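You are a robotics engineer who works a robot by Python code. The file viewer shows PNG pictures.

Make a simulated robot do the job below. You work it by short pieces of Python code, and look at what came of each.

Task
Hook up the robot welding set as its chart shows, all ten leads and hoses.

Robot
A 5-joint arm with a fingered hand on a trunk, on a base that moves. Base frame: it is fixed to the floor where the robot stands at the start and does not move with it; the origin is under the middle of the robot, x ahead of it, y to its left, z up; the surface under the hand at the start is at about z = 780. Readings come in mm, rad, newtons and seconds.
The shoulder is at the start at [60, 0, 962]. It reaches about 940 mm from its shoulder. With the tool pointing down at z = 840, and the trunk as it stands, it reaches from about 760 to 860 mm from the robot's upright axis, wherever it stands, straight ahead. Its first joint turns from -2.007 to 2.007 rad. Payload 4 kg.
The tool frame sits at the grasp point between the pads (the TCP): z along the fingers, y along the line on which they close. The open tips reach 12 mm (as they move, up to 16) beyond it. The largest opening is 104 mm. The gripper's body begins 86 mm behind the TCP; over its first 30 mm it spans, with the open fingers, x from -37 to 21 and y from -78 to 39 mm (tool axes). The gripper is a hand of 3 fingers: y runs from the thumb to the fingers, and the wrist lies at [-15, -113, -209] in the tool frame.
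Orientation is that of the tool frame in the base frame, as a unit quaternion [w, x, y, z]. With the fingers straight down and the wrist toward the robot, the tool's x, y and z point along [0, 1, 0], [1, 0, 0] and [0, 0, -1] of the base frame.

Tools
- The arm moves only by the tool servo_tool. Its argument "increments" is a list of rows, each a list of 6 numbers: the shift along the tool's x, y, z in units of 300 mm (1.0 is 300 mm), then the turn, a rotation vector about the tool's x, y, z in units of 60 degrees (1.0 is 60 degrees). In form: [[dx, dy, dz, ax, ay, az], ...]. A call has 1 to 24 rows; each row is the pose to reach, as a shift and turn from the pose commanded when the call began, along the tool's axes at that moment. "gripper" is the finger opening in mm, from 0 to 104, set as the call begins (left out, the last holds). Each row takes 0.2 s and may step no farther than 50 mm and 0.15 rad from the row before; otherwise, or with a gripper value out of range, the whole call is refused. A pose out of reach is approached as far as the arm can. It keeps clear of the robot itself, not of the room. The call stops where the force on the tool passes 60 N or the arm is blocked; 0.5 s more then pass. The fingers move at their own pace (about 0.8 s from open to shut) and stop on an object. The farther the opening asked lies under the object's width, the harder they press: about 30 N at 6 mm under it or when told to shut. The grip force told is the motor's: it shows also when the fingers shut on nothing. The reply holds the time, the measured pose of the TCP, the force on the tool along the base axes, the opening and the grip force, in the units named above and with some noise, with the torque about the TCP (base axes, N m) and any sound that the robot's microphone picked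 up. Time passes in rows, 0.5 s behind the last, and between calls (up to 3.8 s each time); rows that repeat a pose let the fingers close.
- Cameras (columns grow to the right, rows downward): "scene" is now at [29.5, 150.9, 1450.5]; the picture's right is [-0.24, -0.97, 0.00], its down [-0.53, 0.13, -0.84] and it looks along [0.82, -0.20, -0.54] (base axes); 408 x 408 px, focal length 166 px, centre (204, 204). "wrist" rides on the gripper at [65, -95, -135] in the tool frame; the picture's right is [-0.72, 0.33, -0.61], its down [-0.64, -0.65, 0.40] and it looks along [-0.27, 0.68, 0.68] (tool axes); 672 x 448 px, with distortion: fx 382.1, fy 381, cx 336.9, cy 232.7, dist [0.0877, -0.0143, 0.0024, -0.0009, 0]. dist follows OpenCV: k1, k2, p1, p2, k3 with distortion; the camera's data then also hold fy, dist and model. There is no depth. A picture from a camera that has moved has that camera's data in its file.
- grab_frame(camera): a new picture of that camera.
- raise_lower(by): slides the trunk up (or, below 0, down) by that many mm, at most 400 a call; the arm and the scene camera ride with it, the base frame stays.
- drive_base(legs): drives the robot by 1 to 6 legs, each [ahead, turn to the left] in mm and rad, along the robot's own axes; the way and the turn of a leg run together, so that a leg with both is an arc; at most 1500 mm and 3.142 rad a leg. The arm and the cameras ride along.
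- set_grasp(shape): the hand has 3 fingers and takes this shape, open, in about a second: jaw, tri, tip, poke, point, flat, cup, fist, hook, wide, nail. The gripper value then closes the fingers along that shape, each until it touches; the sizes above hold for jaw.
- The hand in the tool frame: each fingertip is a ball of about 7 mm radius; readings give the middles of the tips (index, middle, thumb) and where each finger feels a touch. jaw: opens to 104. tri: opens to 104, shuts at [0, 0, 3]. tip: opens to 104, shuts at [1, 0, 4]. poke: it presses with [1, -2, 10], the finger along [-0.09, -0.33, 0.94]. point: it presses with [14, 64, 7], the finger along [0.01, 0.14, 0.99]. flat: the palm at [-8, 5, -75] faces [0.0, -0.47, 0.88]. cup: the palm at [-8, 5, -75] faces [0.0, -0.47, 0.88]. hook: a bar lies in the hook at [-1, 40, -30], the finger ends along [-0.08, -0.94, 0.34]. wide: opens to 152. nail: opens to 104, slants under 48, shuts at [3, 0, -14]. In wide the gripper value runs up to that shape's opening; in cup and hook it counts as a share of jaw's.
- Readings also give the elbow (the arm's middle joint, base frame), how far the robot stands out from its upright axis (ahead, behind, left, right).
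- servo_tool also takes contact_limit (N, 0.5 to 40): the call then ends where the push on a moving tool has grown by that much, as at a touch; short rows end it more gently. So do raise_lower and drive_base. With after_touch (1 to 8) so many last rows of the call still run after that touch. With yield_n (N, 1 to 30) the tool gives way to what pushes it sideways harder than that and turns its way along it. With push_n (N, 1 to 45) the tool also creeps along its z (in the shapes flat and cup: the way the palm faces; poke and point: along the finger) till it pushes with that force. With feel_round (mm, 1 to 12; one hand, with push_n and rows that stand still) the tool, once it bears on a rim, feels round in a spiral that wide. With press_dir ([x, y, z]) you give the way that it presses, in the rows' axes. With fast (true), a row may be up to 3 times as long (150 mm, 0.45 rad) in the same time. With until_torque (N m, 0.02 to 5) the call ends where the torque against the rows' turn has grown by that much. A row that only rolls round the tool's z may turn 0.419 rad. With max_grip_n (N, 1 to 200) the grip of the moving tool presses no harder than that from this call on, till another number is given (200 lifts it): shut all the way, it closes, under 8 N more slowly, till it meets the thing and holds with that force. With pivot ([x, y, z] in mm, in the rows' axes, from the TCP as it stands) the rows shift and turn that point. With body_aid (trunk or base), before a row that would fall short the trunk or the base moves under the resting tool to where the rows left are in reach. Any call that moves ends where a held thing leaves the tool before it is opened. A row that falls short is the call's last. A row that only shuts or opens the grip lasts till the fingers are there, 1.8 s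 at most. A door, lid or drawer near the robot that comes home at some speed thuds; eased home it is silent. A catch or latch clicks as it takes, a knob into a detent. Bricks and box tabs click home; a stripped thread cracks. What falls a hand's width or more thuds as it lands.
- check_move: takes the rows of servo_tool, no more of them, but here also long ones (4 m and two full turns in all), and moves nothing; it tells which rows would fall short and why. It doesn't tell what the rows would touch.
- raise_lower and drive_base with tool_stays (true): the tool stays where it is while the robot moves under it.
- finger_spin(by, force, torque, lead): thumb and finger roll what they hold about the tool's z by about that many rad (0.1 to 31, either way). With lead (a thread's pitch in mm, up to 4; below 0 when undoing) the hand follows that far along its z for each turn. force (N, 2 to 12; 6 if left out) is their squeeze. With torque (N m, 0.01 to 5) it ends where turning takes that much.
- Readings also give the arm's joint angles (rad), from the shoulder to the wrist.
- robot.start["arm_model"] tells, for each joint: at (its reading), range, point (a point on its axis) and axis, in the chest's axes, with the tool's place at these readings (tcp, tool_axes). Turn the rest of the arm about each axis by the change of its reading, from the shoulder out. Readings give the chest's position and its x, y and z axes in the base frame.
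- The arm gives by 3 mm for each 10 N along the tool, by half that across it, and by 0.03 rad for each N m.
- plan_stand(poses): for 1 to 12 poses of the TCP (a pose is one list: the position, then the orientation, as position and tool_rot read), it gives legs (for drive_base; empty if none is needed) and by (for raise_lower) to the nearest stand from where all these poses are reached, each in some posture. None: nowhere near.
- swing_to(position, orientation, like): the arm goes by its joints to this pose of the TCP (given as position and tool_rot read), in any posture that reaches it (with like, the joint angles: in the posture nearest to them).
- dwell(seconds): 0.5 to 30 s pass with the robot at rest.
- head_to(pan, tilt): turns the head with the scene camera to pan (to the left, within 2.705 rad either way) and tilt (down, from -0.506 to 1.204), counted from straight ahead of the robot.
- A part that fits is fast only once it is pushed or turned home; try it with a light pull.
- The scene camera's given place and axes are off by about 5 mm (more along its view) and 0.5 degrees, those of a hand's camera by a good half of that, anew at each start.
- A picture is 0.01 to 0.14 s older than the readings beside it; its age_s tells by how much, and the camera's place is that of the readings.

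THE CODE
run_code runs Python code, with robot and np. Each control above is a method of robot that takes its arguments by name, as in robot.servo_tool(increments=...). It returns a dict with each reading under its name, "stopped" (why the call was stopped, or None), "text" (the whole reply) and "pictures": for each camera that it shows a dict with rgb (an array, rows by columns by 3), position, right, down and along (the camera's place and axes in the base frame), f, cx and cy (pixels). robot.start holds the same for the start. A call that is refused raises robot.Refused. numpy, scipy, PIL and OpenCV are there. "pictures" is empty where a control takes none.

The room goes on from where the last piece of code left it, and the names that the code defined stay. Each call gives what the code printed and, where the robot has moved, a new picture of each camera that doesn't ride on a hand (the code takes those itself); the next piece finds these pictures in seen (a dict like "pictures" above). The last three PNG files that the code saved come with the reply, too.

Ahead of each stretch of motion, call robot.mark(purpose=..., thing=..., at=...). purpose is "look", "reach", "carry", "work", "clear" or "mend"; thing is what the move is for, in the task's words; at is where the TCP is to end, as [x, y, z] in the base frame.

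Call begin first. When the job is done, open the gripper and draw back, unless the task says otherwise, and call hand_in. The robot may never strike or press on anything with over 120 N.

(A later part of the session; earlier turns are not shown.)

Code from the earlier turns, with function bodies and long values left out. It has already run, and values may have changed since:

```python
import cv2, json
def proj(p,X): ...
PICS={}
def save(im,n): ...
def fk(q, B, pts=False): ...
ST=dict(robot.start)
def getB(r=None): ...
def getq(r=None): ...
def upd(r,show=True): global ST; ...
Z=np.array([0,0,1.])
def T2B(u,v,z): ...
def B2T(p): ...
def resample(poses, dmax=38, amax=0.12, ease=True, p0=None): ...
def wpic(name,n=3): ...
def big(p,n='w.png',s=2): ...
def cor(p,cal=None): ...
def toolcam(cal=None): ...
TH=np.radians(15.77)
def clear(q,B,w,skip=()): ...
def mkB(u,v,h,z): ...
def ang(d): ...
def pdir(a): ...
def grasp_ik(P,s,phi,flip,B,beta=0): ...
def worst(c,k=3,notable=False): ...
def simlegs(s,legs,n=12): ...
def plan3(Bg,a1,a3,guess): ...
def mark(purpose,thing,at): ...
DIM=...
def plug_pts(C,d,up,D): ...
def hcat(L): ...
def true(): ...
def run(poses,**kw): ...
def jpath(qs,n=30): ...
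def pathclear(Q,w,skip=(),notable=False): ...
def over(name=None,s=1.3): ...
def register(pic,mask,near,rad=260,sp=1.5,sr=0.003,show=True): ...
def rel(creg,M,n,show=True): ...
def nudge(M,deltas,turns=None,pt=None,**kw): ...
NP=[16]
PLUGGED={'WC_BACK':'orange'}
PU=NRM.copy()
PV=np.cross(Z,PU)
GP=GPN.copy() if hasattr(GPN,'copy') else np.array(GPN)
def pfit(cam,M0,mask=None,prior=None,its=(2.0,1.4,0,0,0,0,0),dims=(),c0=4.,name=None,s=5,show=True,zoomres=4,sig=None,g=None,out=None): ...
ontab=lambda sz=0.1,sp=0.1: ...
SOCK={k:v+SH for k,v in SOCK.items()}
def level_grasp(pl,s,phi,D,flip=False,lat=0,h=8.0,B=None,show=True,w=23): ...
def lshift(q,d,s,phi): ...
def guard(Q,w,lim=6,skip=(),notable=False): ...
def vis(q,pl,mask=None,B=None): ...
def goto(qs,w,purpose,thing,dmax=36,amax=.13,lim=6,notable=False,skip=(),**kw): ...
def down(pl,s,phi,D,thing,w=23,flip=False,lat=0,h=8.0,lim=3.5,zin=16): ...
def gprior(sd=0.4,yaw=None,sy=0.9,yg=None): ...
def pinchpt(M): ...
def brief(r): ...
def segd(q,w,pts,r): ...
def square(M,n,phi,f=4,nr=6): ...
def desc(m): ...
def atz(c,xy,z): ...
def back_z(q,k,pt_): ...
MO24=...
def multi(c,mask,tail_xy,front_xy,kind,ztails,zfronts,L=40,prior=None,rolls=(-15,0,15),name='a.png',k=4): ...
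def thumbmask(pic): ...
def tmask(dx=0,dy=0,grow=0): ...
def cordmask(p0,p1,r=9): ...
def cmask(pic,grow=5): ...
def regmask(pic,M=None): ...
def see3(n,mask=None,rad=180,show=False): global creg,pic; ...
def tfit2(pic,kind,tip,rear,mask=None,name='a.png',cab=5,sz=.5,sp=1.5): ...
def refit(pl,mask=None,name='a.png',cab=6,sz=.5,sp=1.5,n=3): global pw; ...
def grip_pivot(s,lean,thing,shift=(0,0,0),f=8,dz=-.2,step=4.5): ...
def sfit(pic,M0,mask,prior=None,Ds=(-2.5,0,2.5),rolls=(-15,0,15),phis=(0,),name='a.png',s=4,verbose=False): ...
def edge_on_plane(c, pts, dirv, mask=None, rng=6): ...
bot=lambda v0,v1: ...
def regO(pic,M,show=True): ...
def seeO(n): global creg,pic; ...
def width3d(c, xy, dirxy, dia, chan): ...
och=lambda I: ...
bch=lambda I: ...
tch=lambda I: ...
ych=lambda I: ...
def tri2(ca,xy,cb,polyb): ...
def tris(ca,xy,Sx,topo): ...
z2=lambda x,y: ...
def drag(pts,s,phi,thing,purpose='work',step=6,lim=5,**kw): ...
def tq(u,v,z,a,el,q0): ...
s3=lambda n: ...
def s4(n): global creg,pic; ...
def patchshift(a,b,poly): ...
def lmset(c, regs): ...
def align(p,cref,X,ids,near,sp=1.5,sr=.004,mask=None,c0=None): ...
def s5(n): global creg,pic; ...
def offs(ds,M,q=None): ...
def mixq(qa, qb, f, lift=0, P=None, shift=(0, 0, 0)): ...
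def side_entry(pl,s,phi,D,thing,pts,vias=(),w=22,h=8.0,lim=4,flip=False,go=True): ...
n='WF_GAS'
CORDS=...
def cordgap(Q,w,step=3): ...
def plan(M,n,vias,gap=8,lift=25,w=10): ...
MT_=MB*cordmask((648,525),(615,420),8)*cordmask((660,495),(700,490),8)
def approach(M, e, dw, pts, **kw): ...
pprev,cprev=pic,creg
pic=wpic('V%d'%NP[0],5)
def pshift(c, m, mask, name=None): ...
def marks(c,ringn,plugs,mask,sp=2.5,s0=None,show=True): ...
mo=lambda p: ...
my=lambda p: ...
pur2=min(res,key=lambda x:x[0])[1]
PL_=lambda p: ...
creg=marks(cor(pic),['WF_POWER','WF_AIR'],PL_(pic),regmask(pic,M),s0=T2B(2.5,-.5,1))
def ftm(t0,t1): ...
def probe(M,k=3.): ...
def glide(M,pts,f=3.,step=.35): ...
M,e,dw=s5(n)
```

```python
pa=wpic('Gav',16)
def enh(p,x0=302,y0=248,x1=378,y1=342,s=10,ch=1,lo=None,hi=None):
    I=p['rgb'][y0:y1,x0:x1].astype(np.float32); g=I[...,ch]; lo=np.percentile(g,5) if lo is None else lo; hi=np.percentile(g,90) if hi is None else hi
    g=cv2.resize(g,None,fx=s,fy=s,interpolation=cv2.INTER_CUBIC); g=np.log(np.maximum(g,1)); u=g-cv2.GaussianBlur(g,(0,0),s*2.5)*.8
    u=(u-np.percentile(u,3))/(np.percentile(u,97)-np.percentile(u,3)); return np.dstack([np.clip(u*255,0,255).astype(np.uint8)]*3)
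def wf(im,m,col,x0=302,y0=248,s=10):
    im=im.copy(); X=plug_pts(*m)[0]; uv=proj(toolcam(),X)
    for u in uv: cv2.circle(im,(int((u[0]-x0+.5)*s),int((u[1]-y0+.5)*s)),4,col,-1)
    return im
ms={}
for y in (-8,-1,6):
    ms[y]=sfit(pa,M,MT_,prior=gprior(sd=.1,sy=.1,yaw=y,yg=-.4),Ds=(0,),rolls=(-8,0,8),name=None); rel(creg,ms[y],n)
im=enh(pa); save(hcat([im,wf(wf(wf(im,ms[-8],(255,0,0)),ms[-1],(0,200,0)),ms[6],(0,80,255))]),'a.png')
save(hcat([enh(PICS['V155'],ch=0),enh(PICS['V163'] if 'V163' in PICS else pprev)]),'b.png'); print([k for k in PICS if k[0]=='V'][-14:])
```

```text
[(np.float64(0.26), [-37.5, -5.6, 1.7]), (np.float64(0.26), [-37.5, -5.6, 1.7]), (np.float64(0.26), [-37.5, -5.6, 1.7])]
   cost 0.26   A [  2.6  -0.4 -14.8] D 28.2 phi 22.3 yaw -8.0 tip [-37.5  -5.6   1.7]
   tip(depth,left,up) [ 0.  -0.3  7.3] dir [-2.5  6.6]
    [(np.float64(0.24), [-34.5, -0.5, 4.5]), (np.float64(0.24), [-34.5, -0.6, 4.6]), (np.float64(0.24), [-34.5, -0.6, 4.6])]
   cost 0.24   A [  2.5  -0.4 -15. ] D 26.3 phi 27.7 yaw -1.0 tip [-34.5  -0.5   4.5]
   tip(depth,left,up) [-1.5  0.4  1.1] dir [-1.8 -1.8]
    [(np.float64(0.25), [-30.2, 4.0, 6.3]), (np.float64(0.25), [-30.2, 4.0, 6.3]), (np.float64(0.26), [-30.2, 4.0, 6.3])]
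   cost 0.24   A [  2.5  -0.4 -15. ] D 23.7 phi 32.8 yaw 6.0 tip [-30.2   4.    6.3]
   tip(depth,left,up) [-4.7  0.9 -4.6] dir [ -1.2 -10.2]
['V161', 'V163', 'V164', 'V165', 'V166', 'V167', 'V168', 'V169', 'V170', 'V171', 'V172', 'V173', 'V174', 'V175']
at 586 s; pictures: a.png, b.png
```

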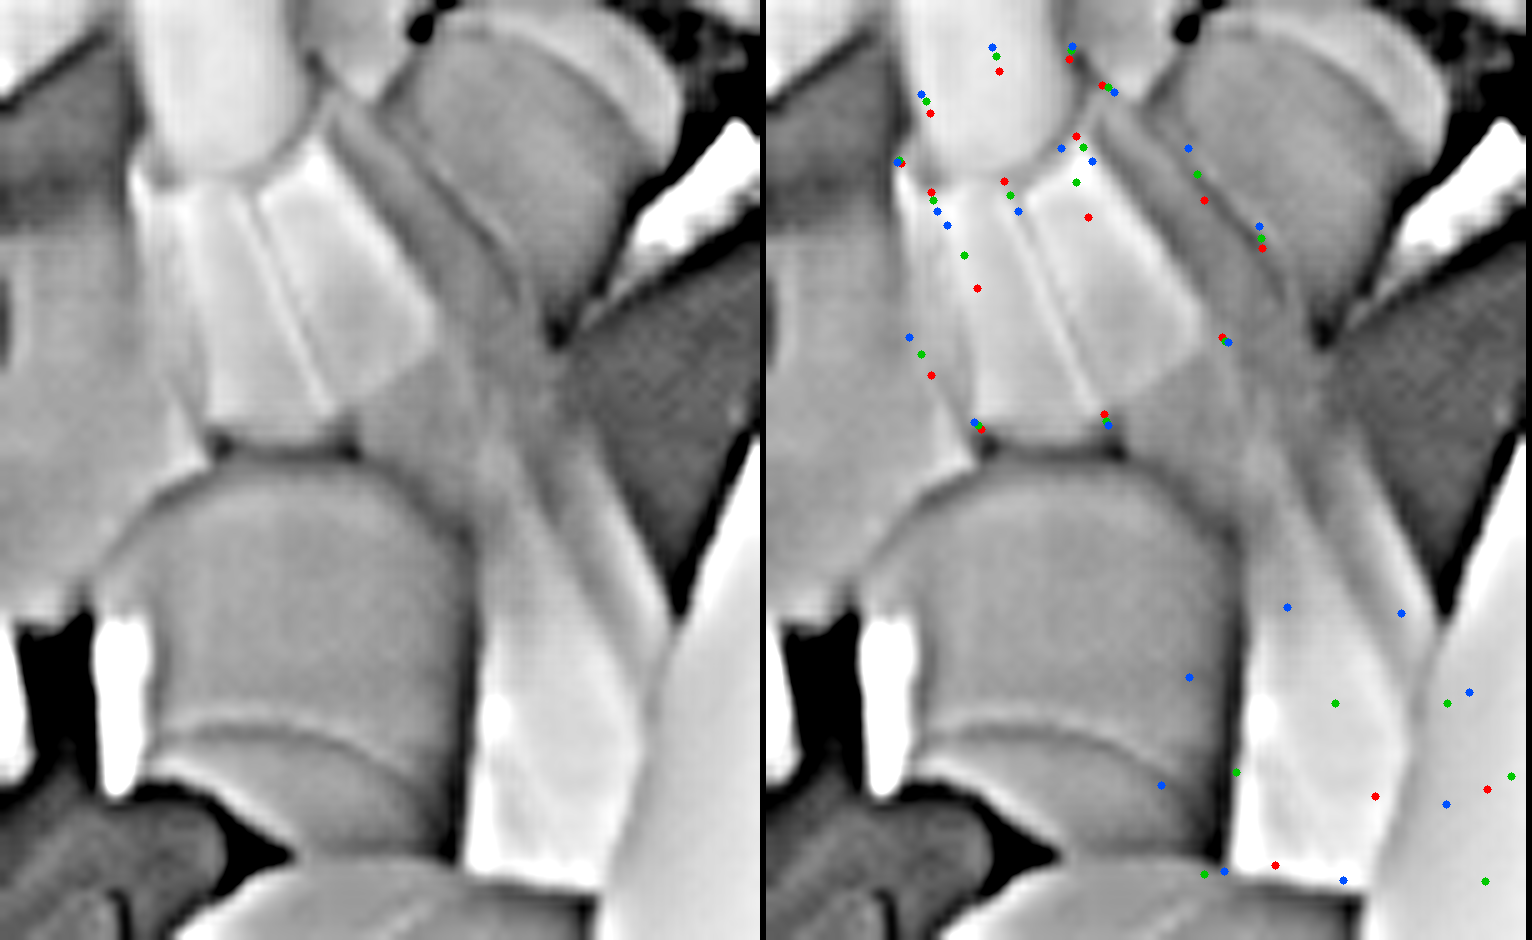

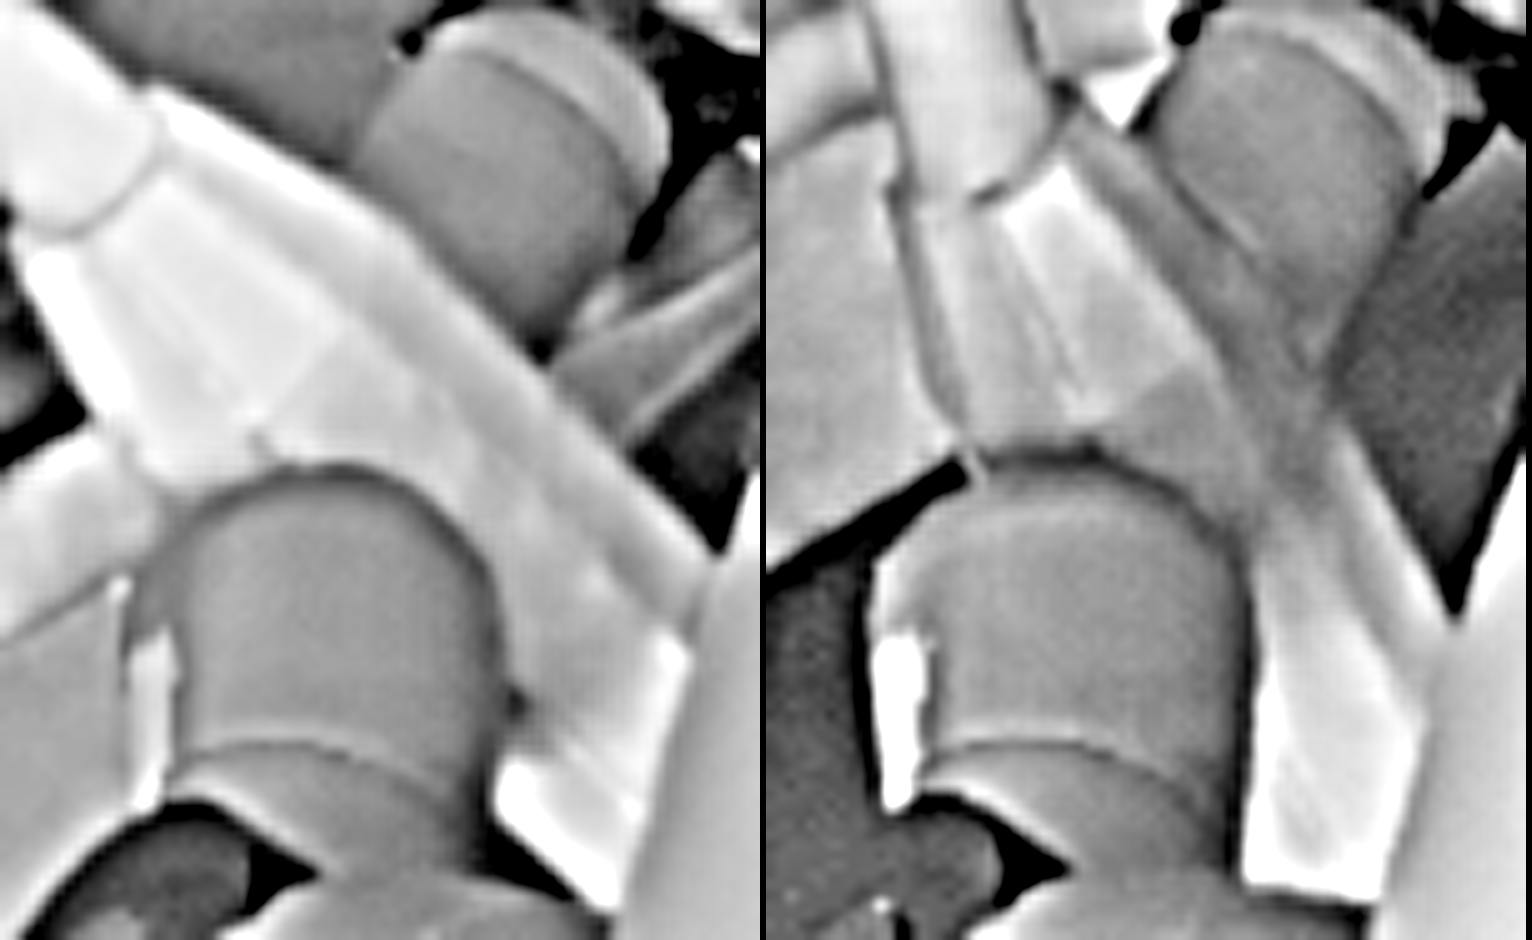

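```python
def glide2(M,dv,dz,tv,tz,f=3.,k=20):
    R0=fk(getq(),getB())[1]; t=np.linspace(0,1,k+1)[1:]; return nudge(M,[(0,dv*x,dz*x) for x in t]+[(0,dv,dz)],turns=[(tv*x,tz*x) for x in t]+[(tv,tz)],push_n=f,press_dir=[float(x) for x in R0.T@PU])
glide2(M,0,-7.5,2.2,-7)
M,e,dw=s5(n); print(B2T(ST['wrist_torque']).round(2)); big(pic)
```

```text
t 590.5 stop None T [ 846.7 -388.8  826.7] F [-1.1  0.2  0.2] w 9.3 ff 29.8 q [ 0.01  1.44  1.01  0.45 -2.25]
    touch: [[3.6, 7.2, -15.4], -, [2.5, -7.1, -15.5]]
   track [-0.46  0.23  2.49 -3.5 ] res 1.51 tip [-34.3   0.    6. ]
   tip(depth,left,up) [ 5.  -6.  -8.2] dir [ 1.6 -9.8]
[ 0.03 -0.05 -0.05]
at 590 s; pictures: scene, w.png
```

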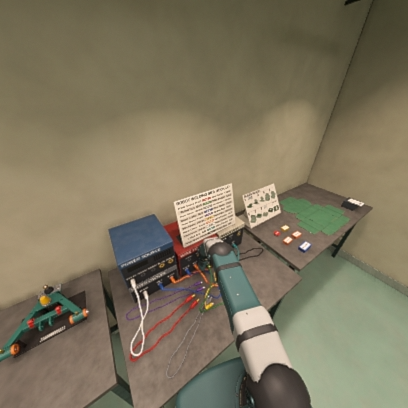

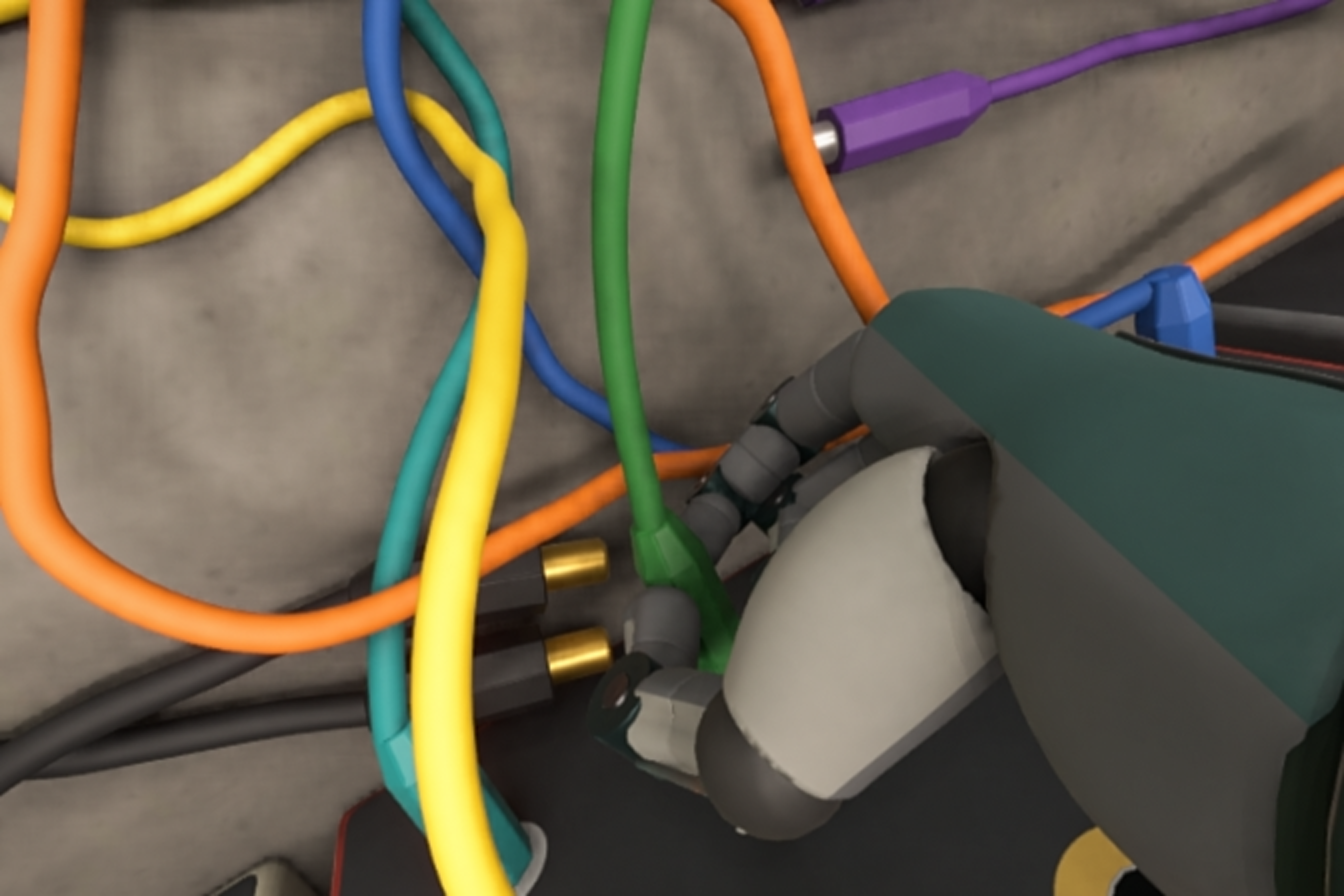

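```python
mkp=my(pic)*cordmask((992,88),(1100,55),7); mkt=my(pic)*cordmask((395,735),(385,680),7)
creg=marks(cor(pic),['WF_POWER','WF_AIR'],[('pur',pur2,mkp)],regmask(pic,M),s0=T2B(2.5,-.5,1))
for y in (-8,-4):
    m=sfit(pic,M,MT_,prior=gprior(sd=.1,sy=.1,yaw=y,yg=-.4),Ds=(0,),rolls=(-8,0,8),name=None); p,R,e=rel(creg,m,n); print('pinch',B2T(p+R@pinchpt(m)-SOCK[n]).round(1))
    if y==-8: M=m
```

```text
[('WF_POWER', [0.0, 0.1, 0.2]), ('WF_AIR', [-0.1, 0.0, -0.1]), ('pur', [0.1, -0.1, -0.1])] shift [ 1.54 -0.86  0.58] sd [0.26 0.22 0.29]
    [(np.float64(0.3), [-37.4, -5.6, 1.3]), (np.float64(0.3), [-37.4, -5.6, 1.4]), (np.float64(0.31), [-37.3, -5.6, 1.5])]
   cost 0.3   A [  2.5  -0.4 -15. ] D 28.0 phi 21.7 yaw -8.0 tip [-37.6  -5.5   1.1]
   tip(depth,left,up) [4.2 0.1 0.7] dir [-0.1  0.5]
pinch [-39.3   0.2   0.4]
    [(np.float64(0.3), [-35.9, -2.6, 3.0]), (np.float64(0.3), [-35.9, -2.6, 3.0]), (np.float64(0.31), [-36.0, -2.6, 2.9])]
   cost 0.31   A [  2.5  -0.4 -15. ] D 26.9 phi 25.0 yaw -4.0 tip [-35.9  -2.6   2.9]
   tip(depth,left,up) [ 3.   0.5 -2.9] dir [ 0.2 -4.5]
pinch [-39.3   0.2   0.4]
at 590 s; pictures: none, as the robot has not moved
```

```python
def home2(M,dep,lim=20,over=8,dv=0,dz=0,ff=(-.3,.28),seat=11.):
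    tot=M[3]['Lp']-dep+over; ks=np.linspace(0,tot,max(3,int(tot/2.)+1))[1:]; k0=max(0,M[3]['Lp']-4.5-dep)
    r=nudge(M,[(k,dv*min(1,k/4)+ff[0]*max(0,k-k0),dz*min(1,k/4)+ff[1]*max(0,k-k0)) for k in ks],contact_limit=lim); print(r.get('heard'),B2T(ST['wrist_torque']).round(2)); return r
r=home2(M,4.2,dv=-.3); NP[0]+=1; pic=wpic('V%d'%NP[0],4); big(pic)
```

```text
t 592.6 stop None T [ 860.5 -390.1  825.2] F [-17.2   3.2  -1. ] w 9.5 ff 29.5 q [ 0.01  1.5   0.87  0.54 -2.25]
    touch: [[4.3, 7.8, -14.0], -, [3.9, -7.5, -16.4]]
    heard: snap
snap [-0.07 -0.15  0.17]
at 593 s; pictures: scene, w.png
```

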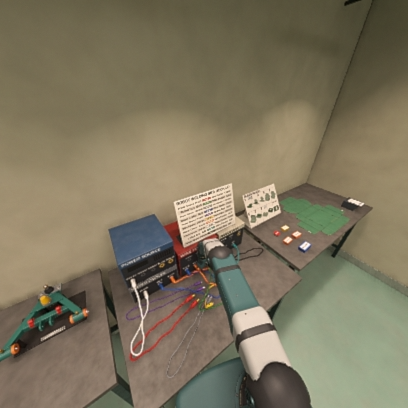

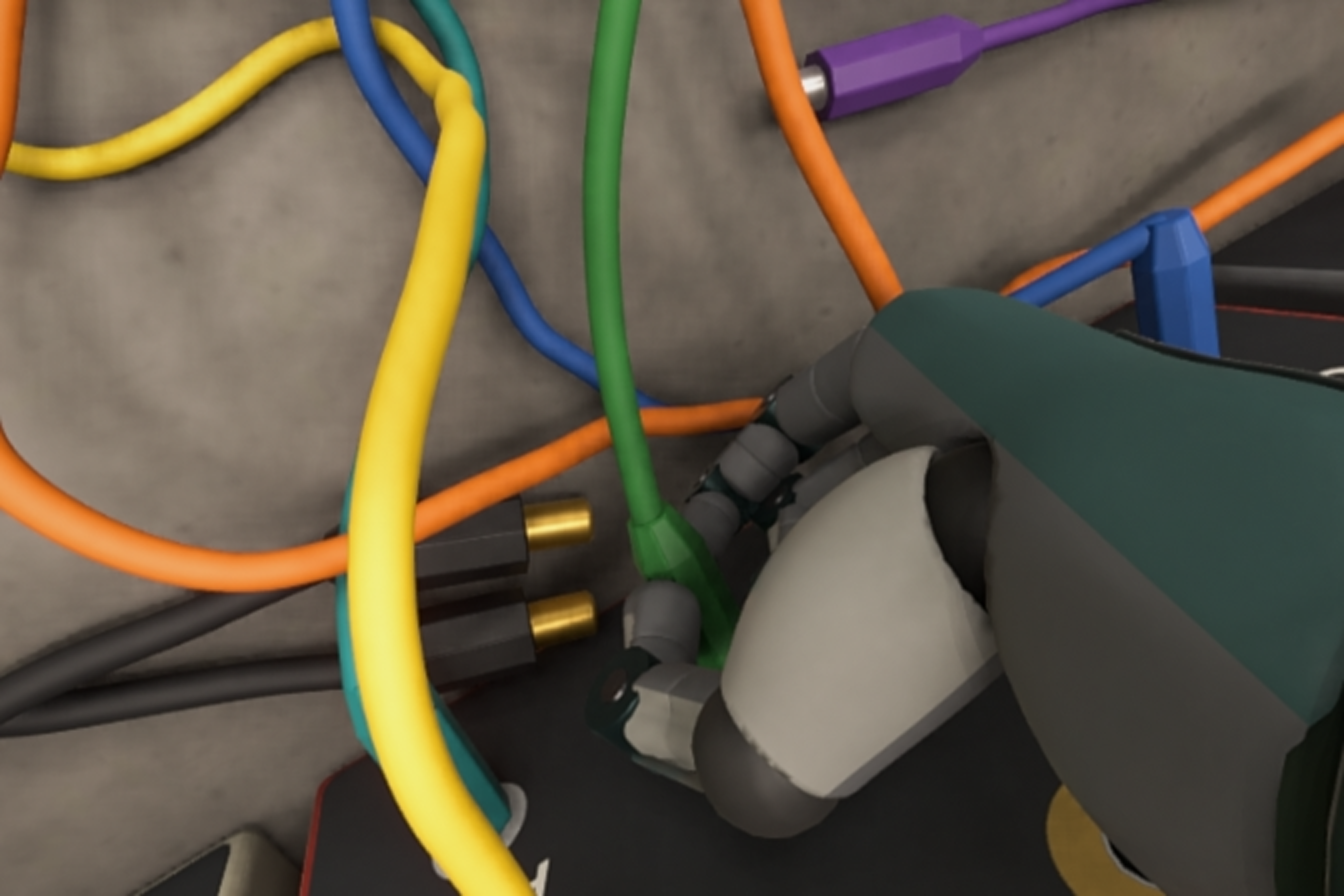

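```python
PLUGGED['WF_GAS']='green'
CORDS['gas']=([(834,-380,836),(790,-374,832),(750,-360,828),(700,-320,820)],3.5); CORDS['o1']=([(845,-270,808),(830,-340,808),(822,-372,815),(817,-409,828),(814,-449,840)],3.5)
def relplan(ds,M,w=19,skip=()):
    qs=offs(ds,M); P_,Q=jpath(qs); print({k:round(min(clear(x,getB(),w)[k][0] for x in Q[::4]),1) for k in PLUGGED if min(clear(x,getB(),w)[k][0] for x in Q[::20])<30},cordgap(Q,w)); return qs,P_,Q
ds=[(-6,2,7),(-13,6,20),(-24,13,38),(-50,30,70),(-110,50,105)]
qs,P_,Q=relplan(ds,M)
for x in qs: cl=clear(x,getB(),19); print({k:(round(cl[k][0],1),cl[k][1]) for k in ('WF_GAS','WF_HOT','WF_CRASH')},{k:segd(x,19,*CORDS[k]) for k in ('o1','yarch','hot')})
```

```text
{'WF_CRASH': np.float64(14.8), 'WF_HOT': np.float64(4.9), 'WF_GAS': np.float64(-4.3)} {'yarch': ((16.4, 27), 66), 'hot': ((11.8, 10), 0), 'o1': ((2.7, 5), 0), 'yfree': ((84.0, 2), 147), 'teal2': ((42.5, 25), 0), 'gas': ((2.5, 0), 30)}
{'WF_GAS': (np.float64(-3.4), 0), 'WF_HOT': (np.float64(8.3), 22), 'WF_CRASH': (np.float64(17.3), 32)} {'o1': (5.8, 4), 'yarch': (23.4, 32), 'hot': (12.8, 9)}
{'WF_GAS': (np.float64(-0.5), 0), 'WF_HOT': (np.float64(15.2), 21), 'WF_CRASH': (np.float64(16.2), 30)} {'o1': (15.1, 2), 'yarch': (20.0, 32), 'hot': (14.6, 6)}
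{'WF_GAS': (np.float64(18.8), 0), 'WF_HOT': (np.float64(24.3), 19), 'WF_CRASH': (np.float64(15.3), 27)} {'o1': (33.7, 2), 'yarch': (16.8, 27), 'hot': (21.6, 6)}
{'WF_GAS': (np.float64(62.7), 0), 'WF_HOT': (np.float64(55.5), 19), 'WF_CRASH': (np.float64(43.4), 27)} {'o1': (73.5, 0), 'yarch': (30.3, 26), 'hot': (48.4, 2)}
{'WF_GAS': (np.float64(131.3), 0), 'WF_HOT': (np.float64(119.7), 19), 'WF_CRASH': (np.float64(109.1), 25)} {'o1': (135.5, 0), 'yarch': (68.0, 24), 'hot': (93.3, 2)}
at 593 s; pictures: none, as the robot has not moved
```

```python
ds=[(-6,5,6),(-13,11,18),(-25,17,38),(-55,30,72),(-150,30,115)]
qs,P_,Q=relplan(ds,M)
def let_go(P_,thing,off,w=19,k=70):
    p,R=true(); mark('clear',thing,P_[-1][0])
    return run([(p+off*.7,R),(p+off,R)]+[(a+off*max(0,1-i/10),b) for i,(a,b) in enumerate(resample(P_[:k+1],9,.06,ease=False)+resample(P_[k:],28,.11))],gripper=w,max_grip_n=200)
let_go(P_,'green plug',-PU*4.5+PV*1.5-Z*1.2)
W=wpic('A_gas'); big(W); S=over()
```

```text
{'WF_CRASH': np.float64(18.9), 'WF_HOT': np.float64(4.8), 'WF_GAS': np.float64(-0.4)} {'yarch': ((18.9, 27), 66), 'hot': ((9.1, 8), 27), 'o1': ((2.7, 5), 0), 'yfree': ((80.7, 6), 123), 'teal2': ((42.5, 25), 0), 'gas': ((6.5, 0), 24)}
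t 596.1 stop None T [ 714.5 -364.6  943.4] F [0.2 0.2 0. ] w 20.4 ff 0.1 q [ 0.05  0.89  1.83  0.18 -2.3 ]
at 596 s; pictures: scene, w.png, o2.png
```

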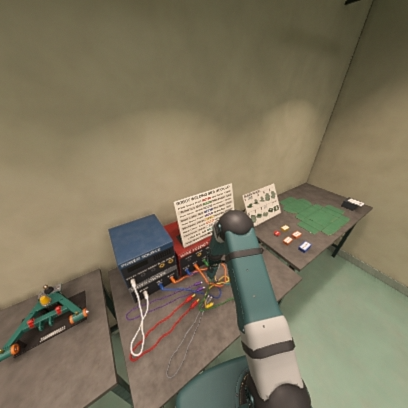

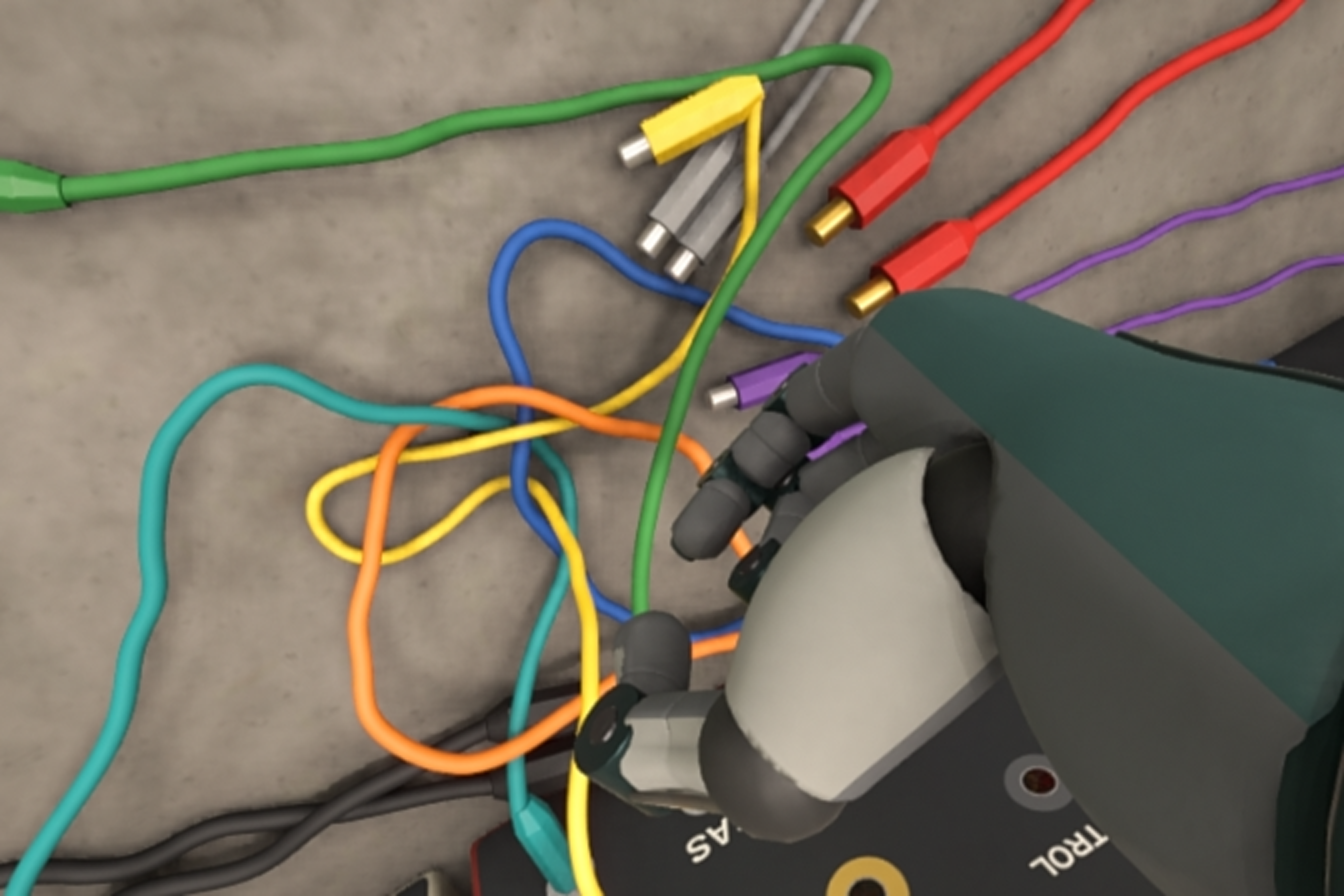

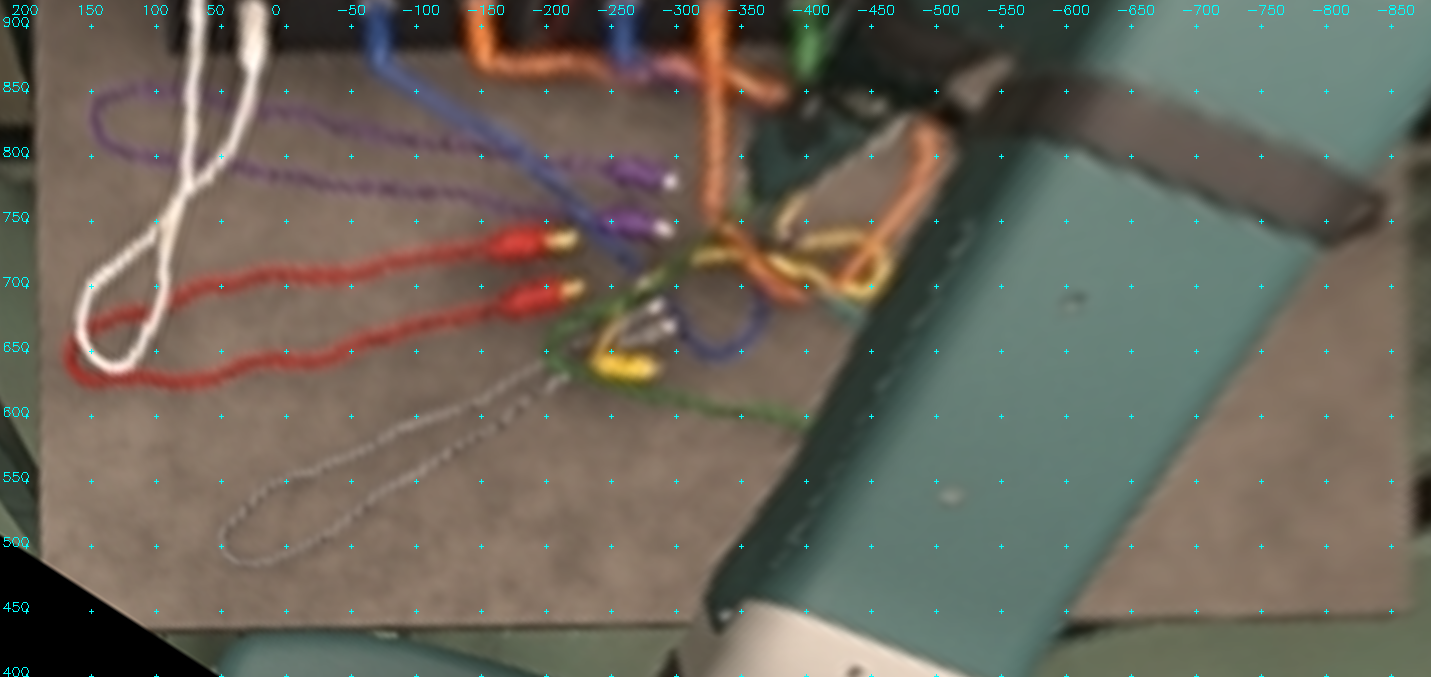

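```python
print(B2T(np.r_[getB()[:2],0]),np.degrees(getB()[2]-TH),getB())
c=register(W,regmask(W),SOCK['WF_GAS'],rad=300); print([atz(c,xy,787.3) for xy in [(62,190),(0,185)]])
print('yellow',[atz(c,xy,z) for xy,z in [((622,157),788),((757,88),800)]],'grey',[atz(c,xy,788) for xy in [(645,250),(672,275)]],'red',[atz(c,xy,790.6) for xy in [(815,238),(935,135),(855,308),(973,228)]])
```

```text
[ 174.715 -111.531    0.   ] -18.978563652732607 [ 198.45   -59.85    -0.056 1290.6  ]
reg [2.9 1.  0.9] [ 0.01 -0.05 -0.12] sd [0.2 0.1 0.1] 1638 2.4
[(np.float64(573.0), np.float64(-455.0), np.float64(787.0)), (np.float64(567.0), np.float64(-467.0), np.float64(787.0))]
yellow [(np.float64(634.0), np.float64(-286.0), np.float64(788.0)), (np.float64(633.0), np.float64(-231.0), np.float64(800.0))] grey [(np.float64(668.0), np.float64(-292.0), np.float64(788.0)), (np.float64(682.0), np.float64(-286.0), np.float64(788.0))] red [(np.float64(696.0), np.float64(-223.0), np.float64(791.0)), (np.float64(682.0), np.float64(-158.0), np.float64(791.0)), (np.float64(733.0), np.float64(-216.0), np.float64(791.0)), (np.float64(727.0), np.float64(-150.0), np.float64(791.0))]
at 596 s; pictures: none, as the robot has not moved
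```

```python
BN=mkB(255,-320,-20,1290); legs=plan3(BN,30,30,[-.9,170]); print(np.round(legs,2))
d1=pdir(-116); g1=(T2B(573,-455,787.3)+d1*47,d1,Z,DIM['hose']); P=g1[0]-d1*27
out=[]
for dd in [(0,-45,75),(10,-45,75),(-10,-50,75),(-20,-45,75),(-20,-60,90),(0,-60,90),(-25,-40,60)]:
    qx,e,an=grasp_ik(P+T2B(*dd),-1,8,False,BN); print(dd,round(e,1),round(an),qx.round(2),vis(qx,g1,MO24,BN))
ql=grasp_ik(P+T2B(-20,-60,100),-1,8,False,BN)[0]; print(B2T(fk(ql,getB())[0]))
vs=[mixq(getq(),ql,.35,25),mixq(getq(),ql,.7,22)]; P_,Q=jpath(vs+[ql]); print(pathclear(Q,24),cordgap(Q,24))
tr=simlegs(getB()[:3],legs); T=B2T(np.c_[tr[:,:2],np.zeros(len(tr))]); print('max u',T[:,0].max(),'legs',np.hypot(T[:,0]-480,T[:,1]-135).min(),min((worst(clear(ql,np.r_[t,1290],30),1)[0] for t in tr),key=lambda x:x[1]))
```

```text
[[ 30.    -0.99]
 [170.97   0.  ]
 [ 30.     0.98]]
(0, -45, 75) 0.0 -117 [ 0.3   1.16  2.46 -1.14 -0.23] (52.0, [196.0, 329.0])
(10, -45, 75) 0.0 -115 [ 0.28  1.15  2.44 -1.11 -0.23] (51.0, [192.0, 348.0])
(-10, -50, 75) 0.0 -118 [ 0.33  1.17  2.47 -1.16 -0.23] (65.0, [190.0, 310.0])
(-20, -45, 75) 0.0 -119 [ 0.34  1.19  2.49 -1.19 -0.23] (63.0, [202.0, 293.0])
(-20, -60, 90) 0.0 -121 [ 0.38  1.12  2.51 -1.14 -0.23] (82.0, [159.0, 297.0])
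(0, -60, 90) 0.0 -119 [ 0.33  1.1   2.47 -1.09 -0.23] (74.0, [153.0, 333.0])
(-25, -40, 60) 0.0 -119 [ 0.34  1.25  2.46 -1.23 -0.23] (44.0, [227.0, 279.0])
[ 466.234 -323.239  874.342]
[('table', 99.9, (0, 90)), ('WF_CRASH', 132.4, (24, 0)), ('WF_HOT', 155.2, (19, 0))] {'yarch': ((81.3, 0), 0), 'hot': ((112.6, 2), 0), 'o1': ((158.7, 0), 0), 'yfree': ((89.8, 2), 0), 'teal2': ((129.1, 2), 0), 'gas': ((100.6, 2), 0)}
max u 254.99999999994066 legs 388.1034551259257 ('table', 99.3, 0)
at 596 s; pictures: none, as the robot has not moved
```

```python
ql=grasp_ik(P+T2B(-8,-42,80),-1,6,False,BN)[0]; vs=[mixq(getq(),ql,.35,25),mixq(getq(),ql,.7,25)]
P_,Q=jpath(vs+[ql]); guard(Q,24,20); mark('reach','second green plug',fk(ql,BN)[0]); run(resample(P_,40,.135),gripper=24)
r=upd(robot.drive_base(legs=legs),False); brief(r); print(B2T(np.r_[getB()[:2],0]),np.degrees(getB()[2]-TH),getB()[3])
W=wpic('H_g1'); big(W); S=over()
```

```text
path [('table', 79.9, (0, 90)), ('WF_CRASH', 132.4, (24, 0)), ('WF_HOT', 155.2, (19, 0))]
t 600.4 stop None T [ 477.2 -304.2  856.6] F [ 0.5  0.2 -0.6] w 23.0 ff 0.1 q [ 0.31  1.15  2.49 -1.15 -0.18]
t 607.1 stop None T [ 552.2 -518.3  855.9] F [ 1.  -0.2  0.8] w 23.0 ff 0.1 q [ 0.31  1.15  2.49 -1.15 -0.18]
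[ 254.297 -318.552    0.   ] -20.18177502250734 1290.5
at 607 s; pictures: scene, w.png, o2.png
```

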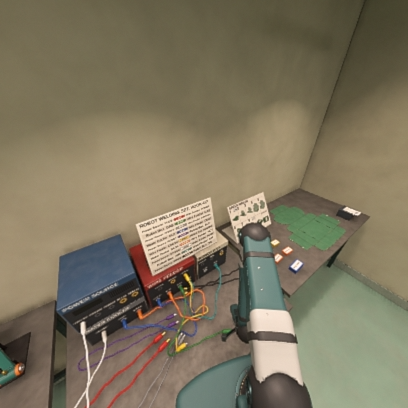

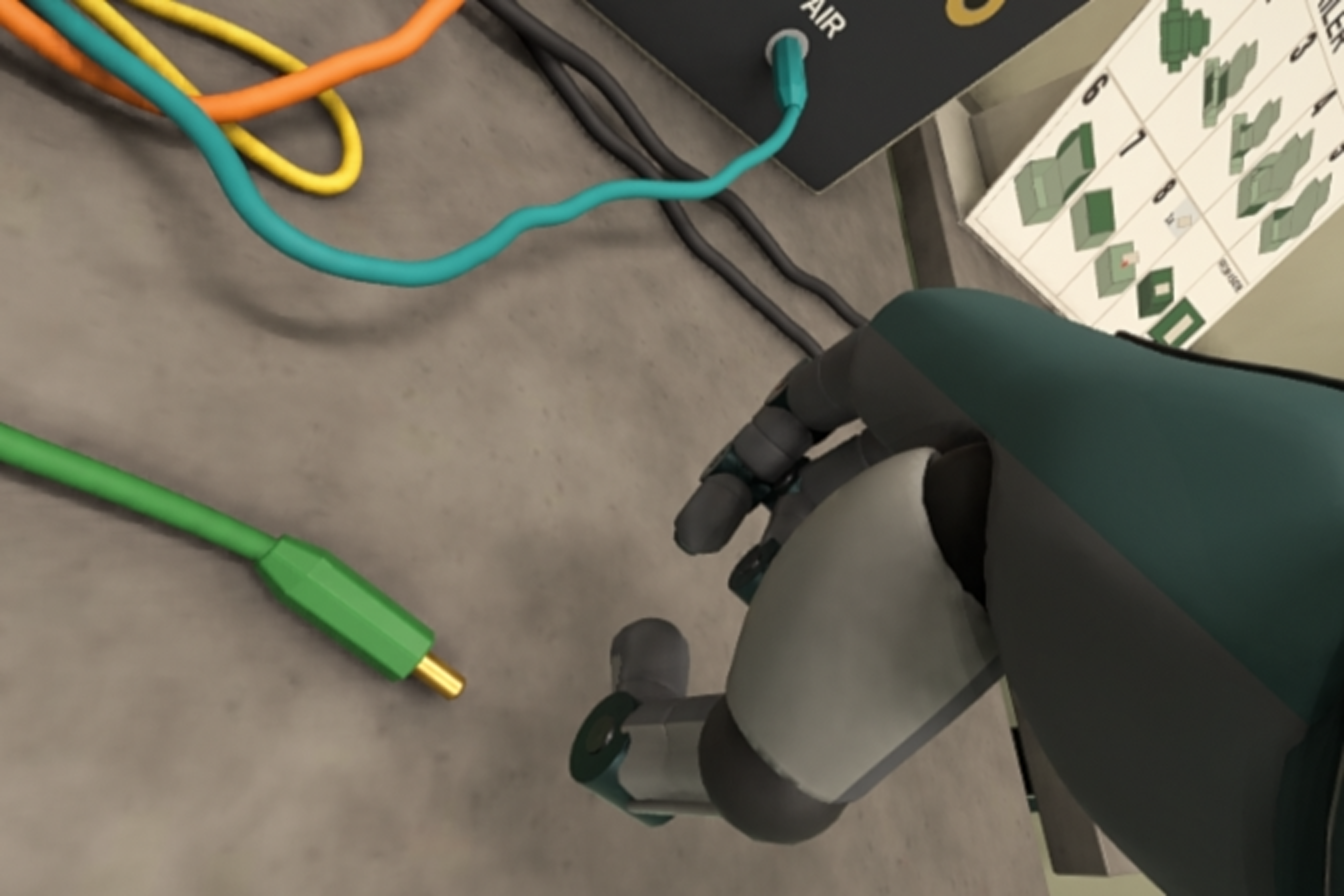

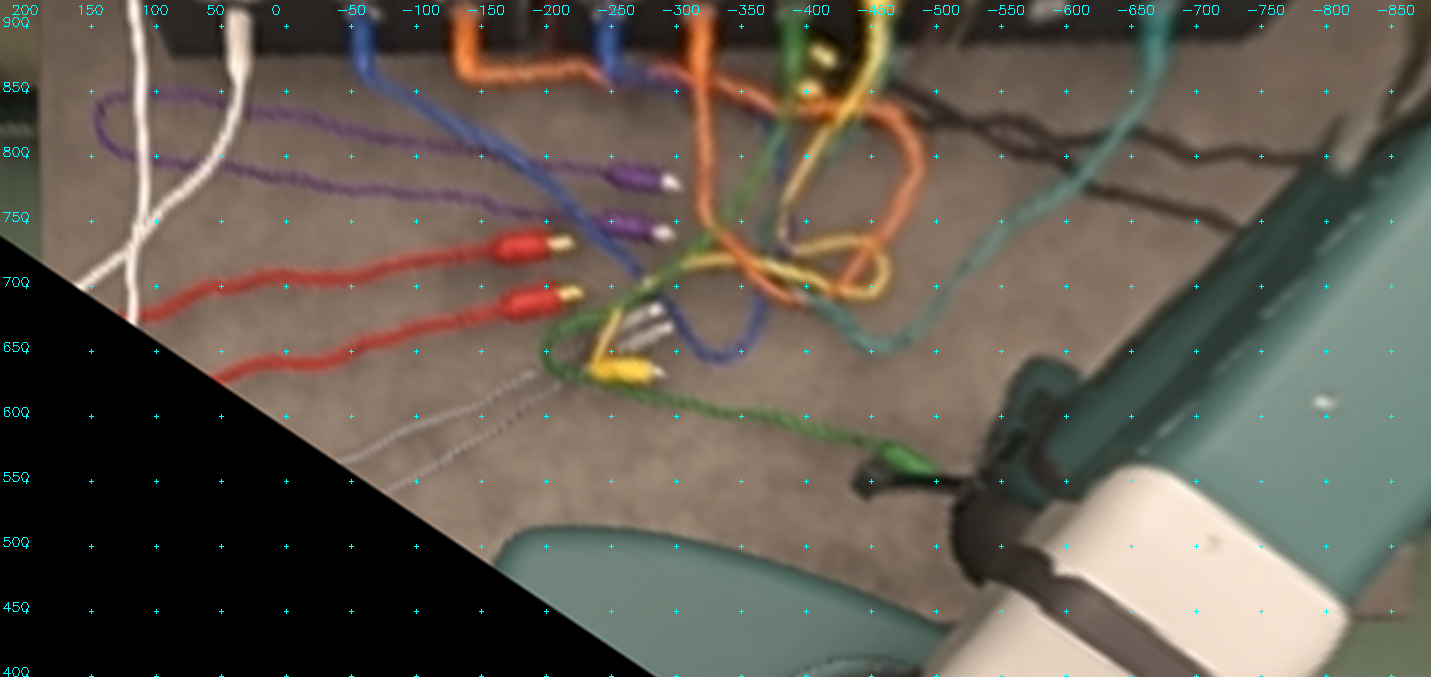

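```python
c=register(W,regmask(W),SOCK['RB_AIR'],rad=250,sp=4,sr=.006)
pl=tfit2(W,'hose',(460,690),(272,548)); P=pl[0]-pl[1]*27.5
def phi_for(pl,D,s=-1,off=0.):
    P=pl[0]-pl[1]*D; f=lambda ph:(grasp_ik(P,s,ph,False,getB())[2]-ang(pl[1])-off+180)%360-180
    from scipy.optimize import brentq
    return brentq(f,-35,55)
ph=phi_for(pl,27.5,off=-1); print(ph)
qg=level_grasp(pl,-1,ph,27.5); qv=lshift(qg,Z*32-pl[1]*(-6),-1,ph)
goto([qv],23,'reach','second green plug',dmax=26)
qg=down(pl,-1,ph,27.5,'second green plug')
W=wpic('H_g1b'); big(W)
```

```text
reg [ 1.9 -3.5  0.1] [-0.19  0.2   0.11] sd [1.8 0.6 0.5] 1139 2.3
0.37 mid [ 562.5 -476.5  786.6] ang -119.4 pitch 0.3 tip [ 545. -507.  787.] tail [ 575. -454.  786.]
0.07441807997668791
phi 0.07441807997668791 e 0.0 off -1.0 q [ 0.18  1.44  2.3  -1.24 -0.  ] own (2.7, 24) [('WF_AIR', 224.7, 6), ('WF_CRASH', 240.7, 11)]
path [('table', 32.0, (0, 30)), ('WF_AIR', 228.1, (6, 30)), ('WF_CRASH', 237.9, (11, 30))]
t 608.4 stop None T [ 561.  -476.4  806.2] F [ 0.1  0.2 -0.2] w 23.0 ff 0.1 q [ 0.2   1.34  2.39 -1.24  0.  ]
phi 0.07441807997668791 e 0.0 off -1.0 q [ 0.18  1.44  2.3  -1.24 -0.  ] own (2.7, 24) [('WF_AIR', 224.7, 6), ('WF_CRASH', 240.7, 11)]
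path [('table', 8.3, (0, 60)), ('WF_AIR', 223.7, (6, 45)), ('WF_CRASH', 236.4, (11, 32))]
own (2.6, 24)
t 611.0 stop stopped in row 9: the force on the tool changed by as much a T [ 564.6 -474.3  772.5] F [-0.6 -0.4  1.9] w 23.7 ff 0.1 q [ 0.19  1.44  2.3  -1.23 -0.01]
    touch: [[6.4, 14.8, -6.6], -, -]
left [2.  3.9 1.3]
at 611 s; pictures: scene, a.png, w.png
```

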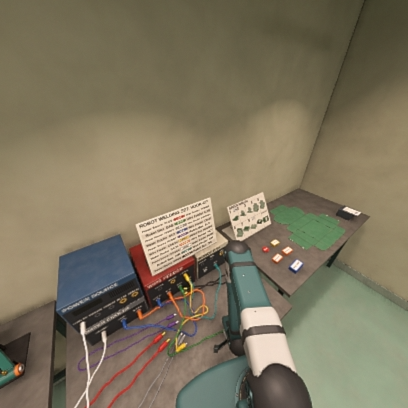

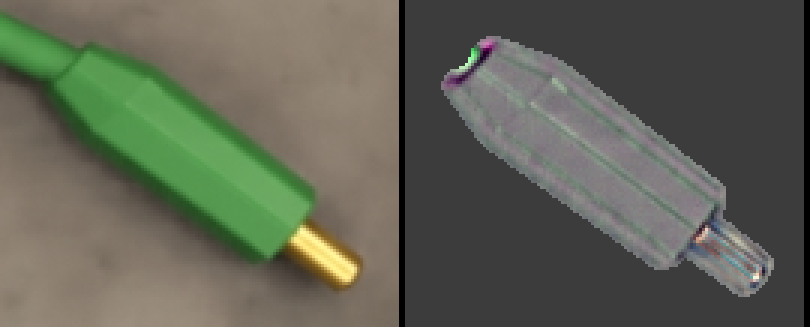

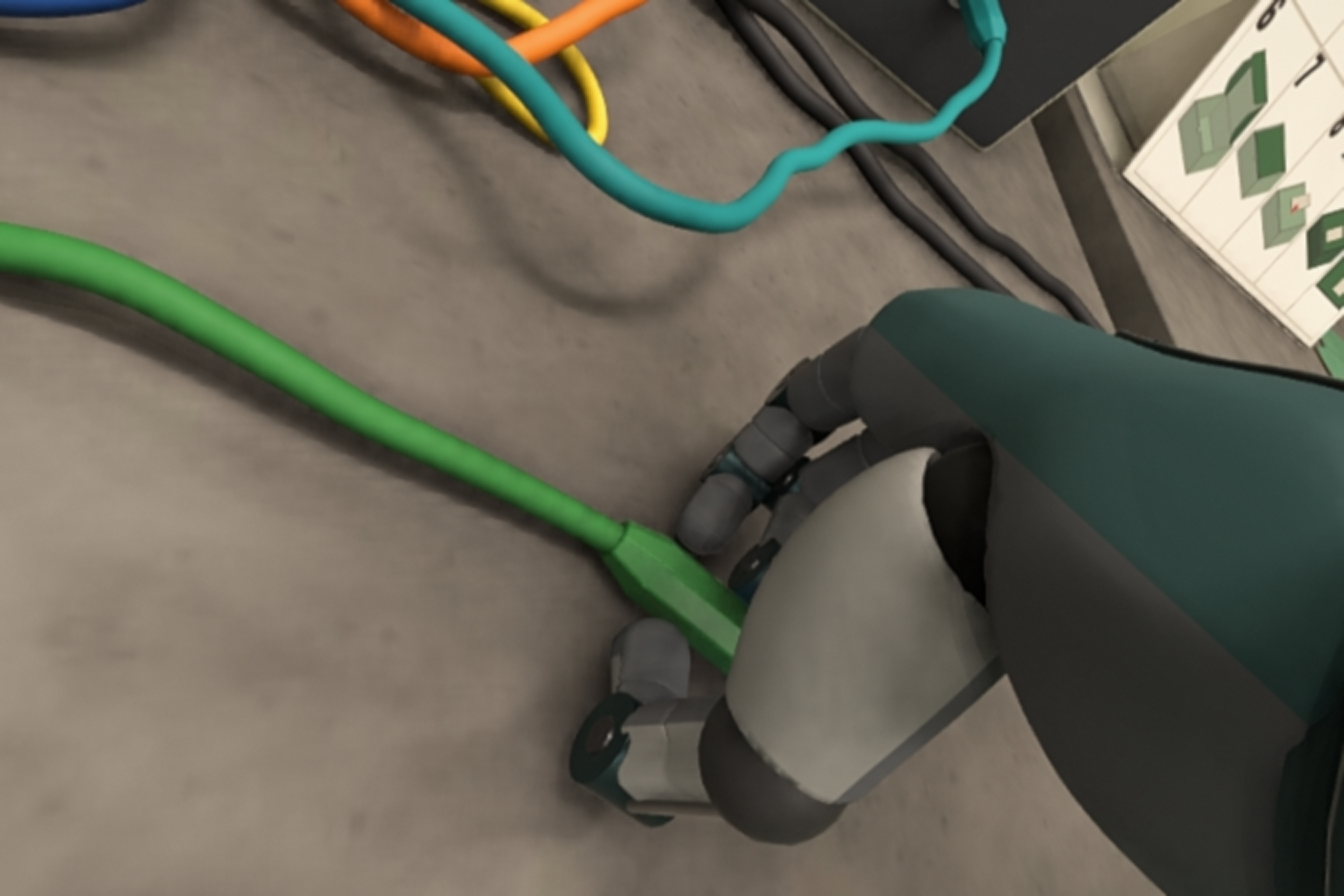

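```python
c=cor(W); m,cost=pfit(c,pl,MO24*cordmask((612,537),(500,478),8),prior=ontab(.7,1.5),its=(2,1.4,1,0,0,0),show=False,name='a.png',s=4); print(round(cost,2),desc(m))
p,R=true(); Ct=R.T@(m[0]-p); dt=R.T@m[1]; print('D',(Ct-GP)@dt,'axis at pinch',(Ct-dt*((Ct-GP)@dt)).round(1),'yaw',np.degrees(dt[1]).round(1),B2T(p).round(1),B2T(fk(getq(),getB())[0]).round(1),B2T(fk(qg,getB())[0]).round(1))
```

```text
0.31 mid [ 560.6 -478.8  786.9] ang -118.0 pitch -0.8 tip [ 544. -510.  786.] tail [ 573. -456.  787.]
D 26.132598712069978 axis at pinch [  2.2  -1.6 -14.3] yaw 2.5 [ 563.7 -476.2  772.7] [ 565.2 -474.5  773.9] [ 565.6 -472.2  774. ]
at 611 s; pictures: a.png
```

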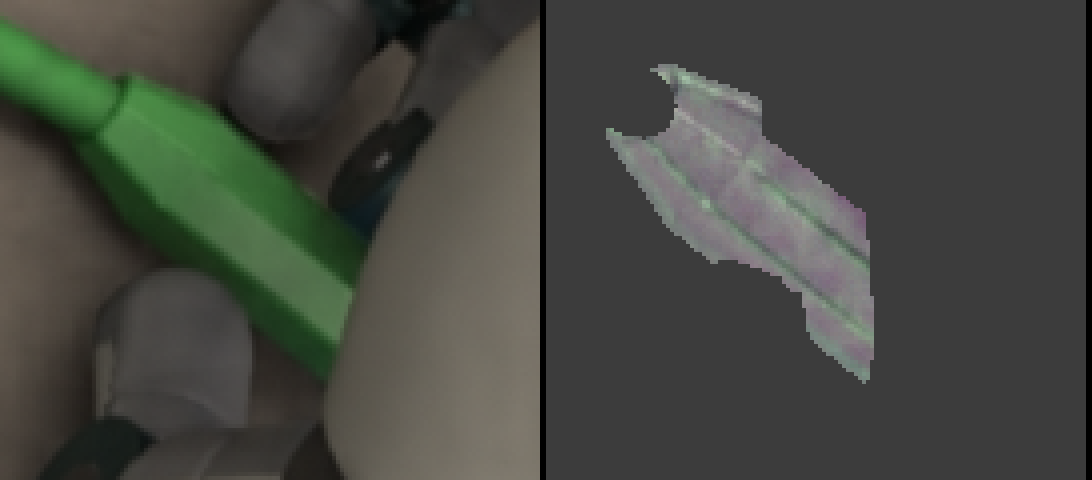

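```python
grip_pivot(-1,28,'second green plug')
NP[0]+=1; pw=wpic('G%d'%NP[0],4); big(pw)
```

```text
t 612.6 stop None T [ 564.7 -474.1  772.7] F [-0.5  0.2  0.1] w 9.8 ff 8.0 q [ 0.19  1.44  2.3  -1.23 -0.01]
    touch: [[4.0, 7.8, -12.8], -, [3.3, -8.0, -15.4]]
t 614.5 stop None T [ 566.7 -480.4  778.5] F [-0.8 -0.8  2.4] w 9.7 ff 8.1 q [ 0.11  1.52  2.29 -1.45 -0.72]
    touch: [[4.4, 6.6, -14.1], -, [2.9, -8.5, -15.2]]
t 615.2 stop None T [ 566.9 -480.4  778. ] F [ 0.3 -0.2  2.1] w 9.1 ff 29.9 q [ 0.11  1.52  2.29 -1.45 -0.72]
    touch: [[3.0, 7.0, -14.7], -, [3.2, -8.0, -15.7]]
at 615 s; pictures: scene, w.png
```

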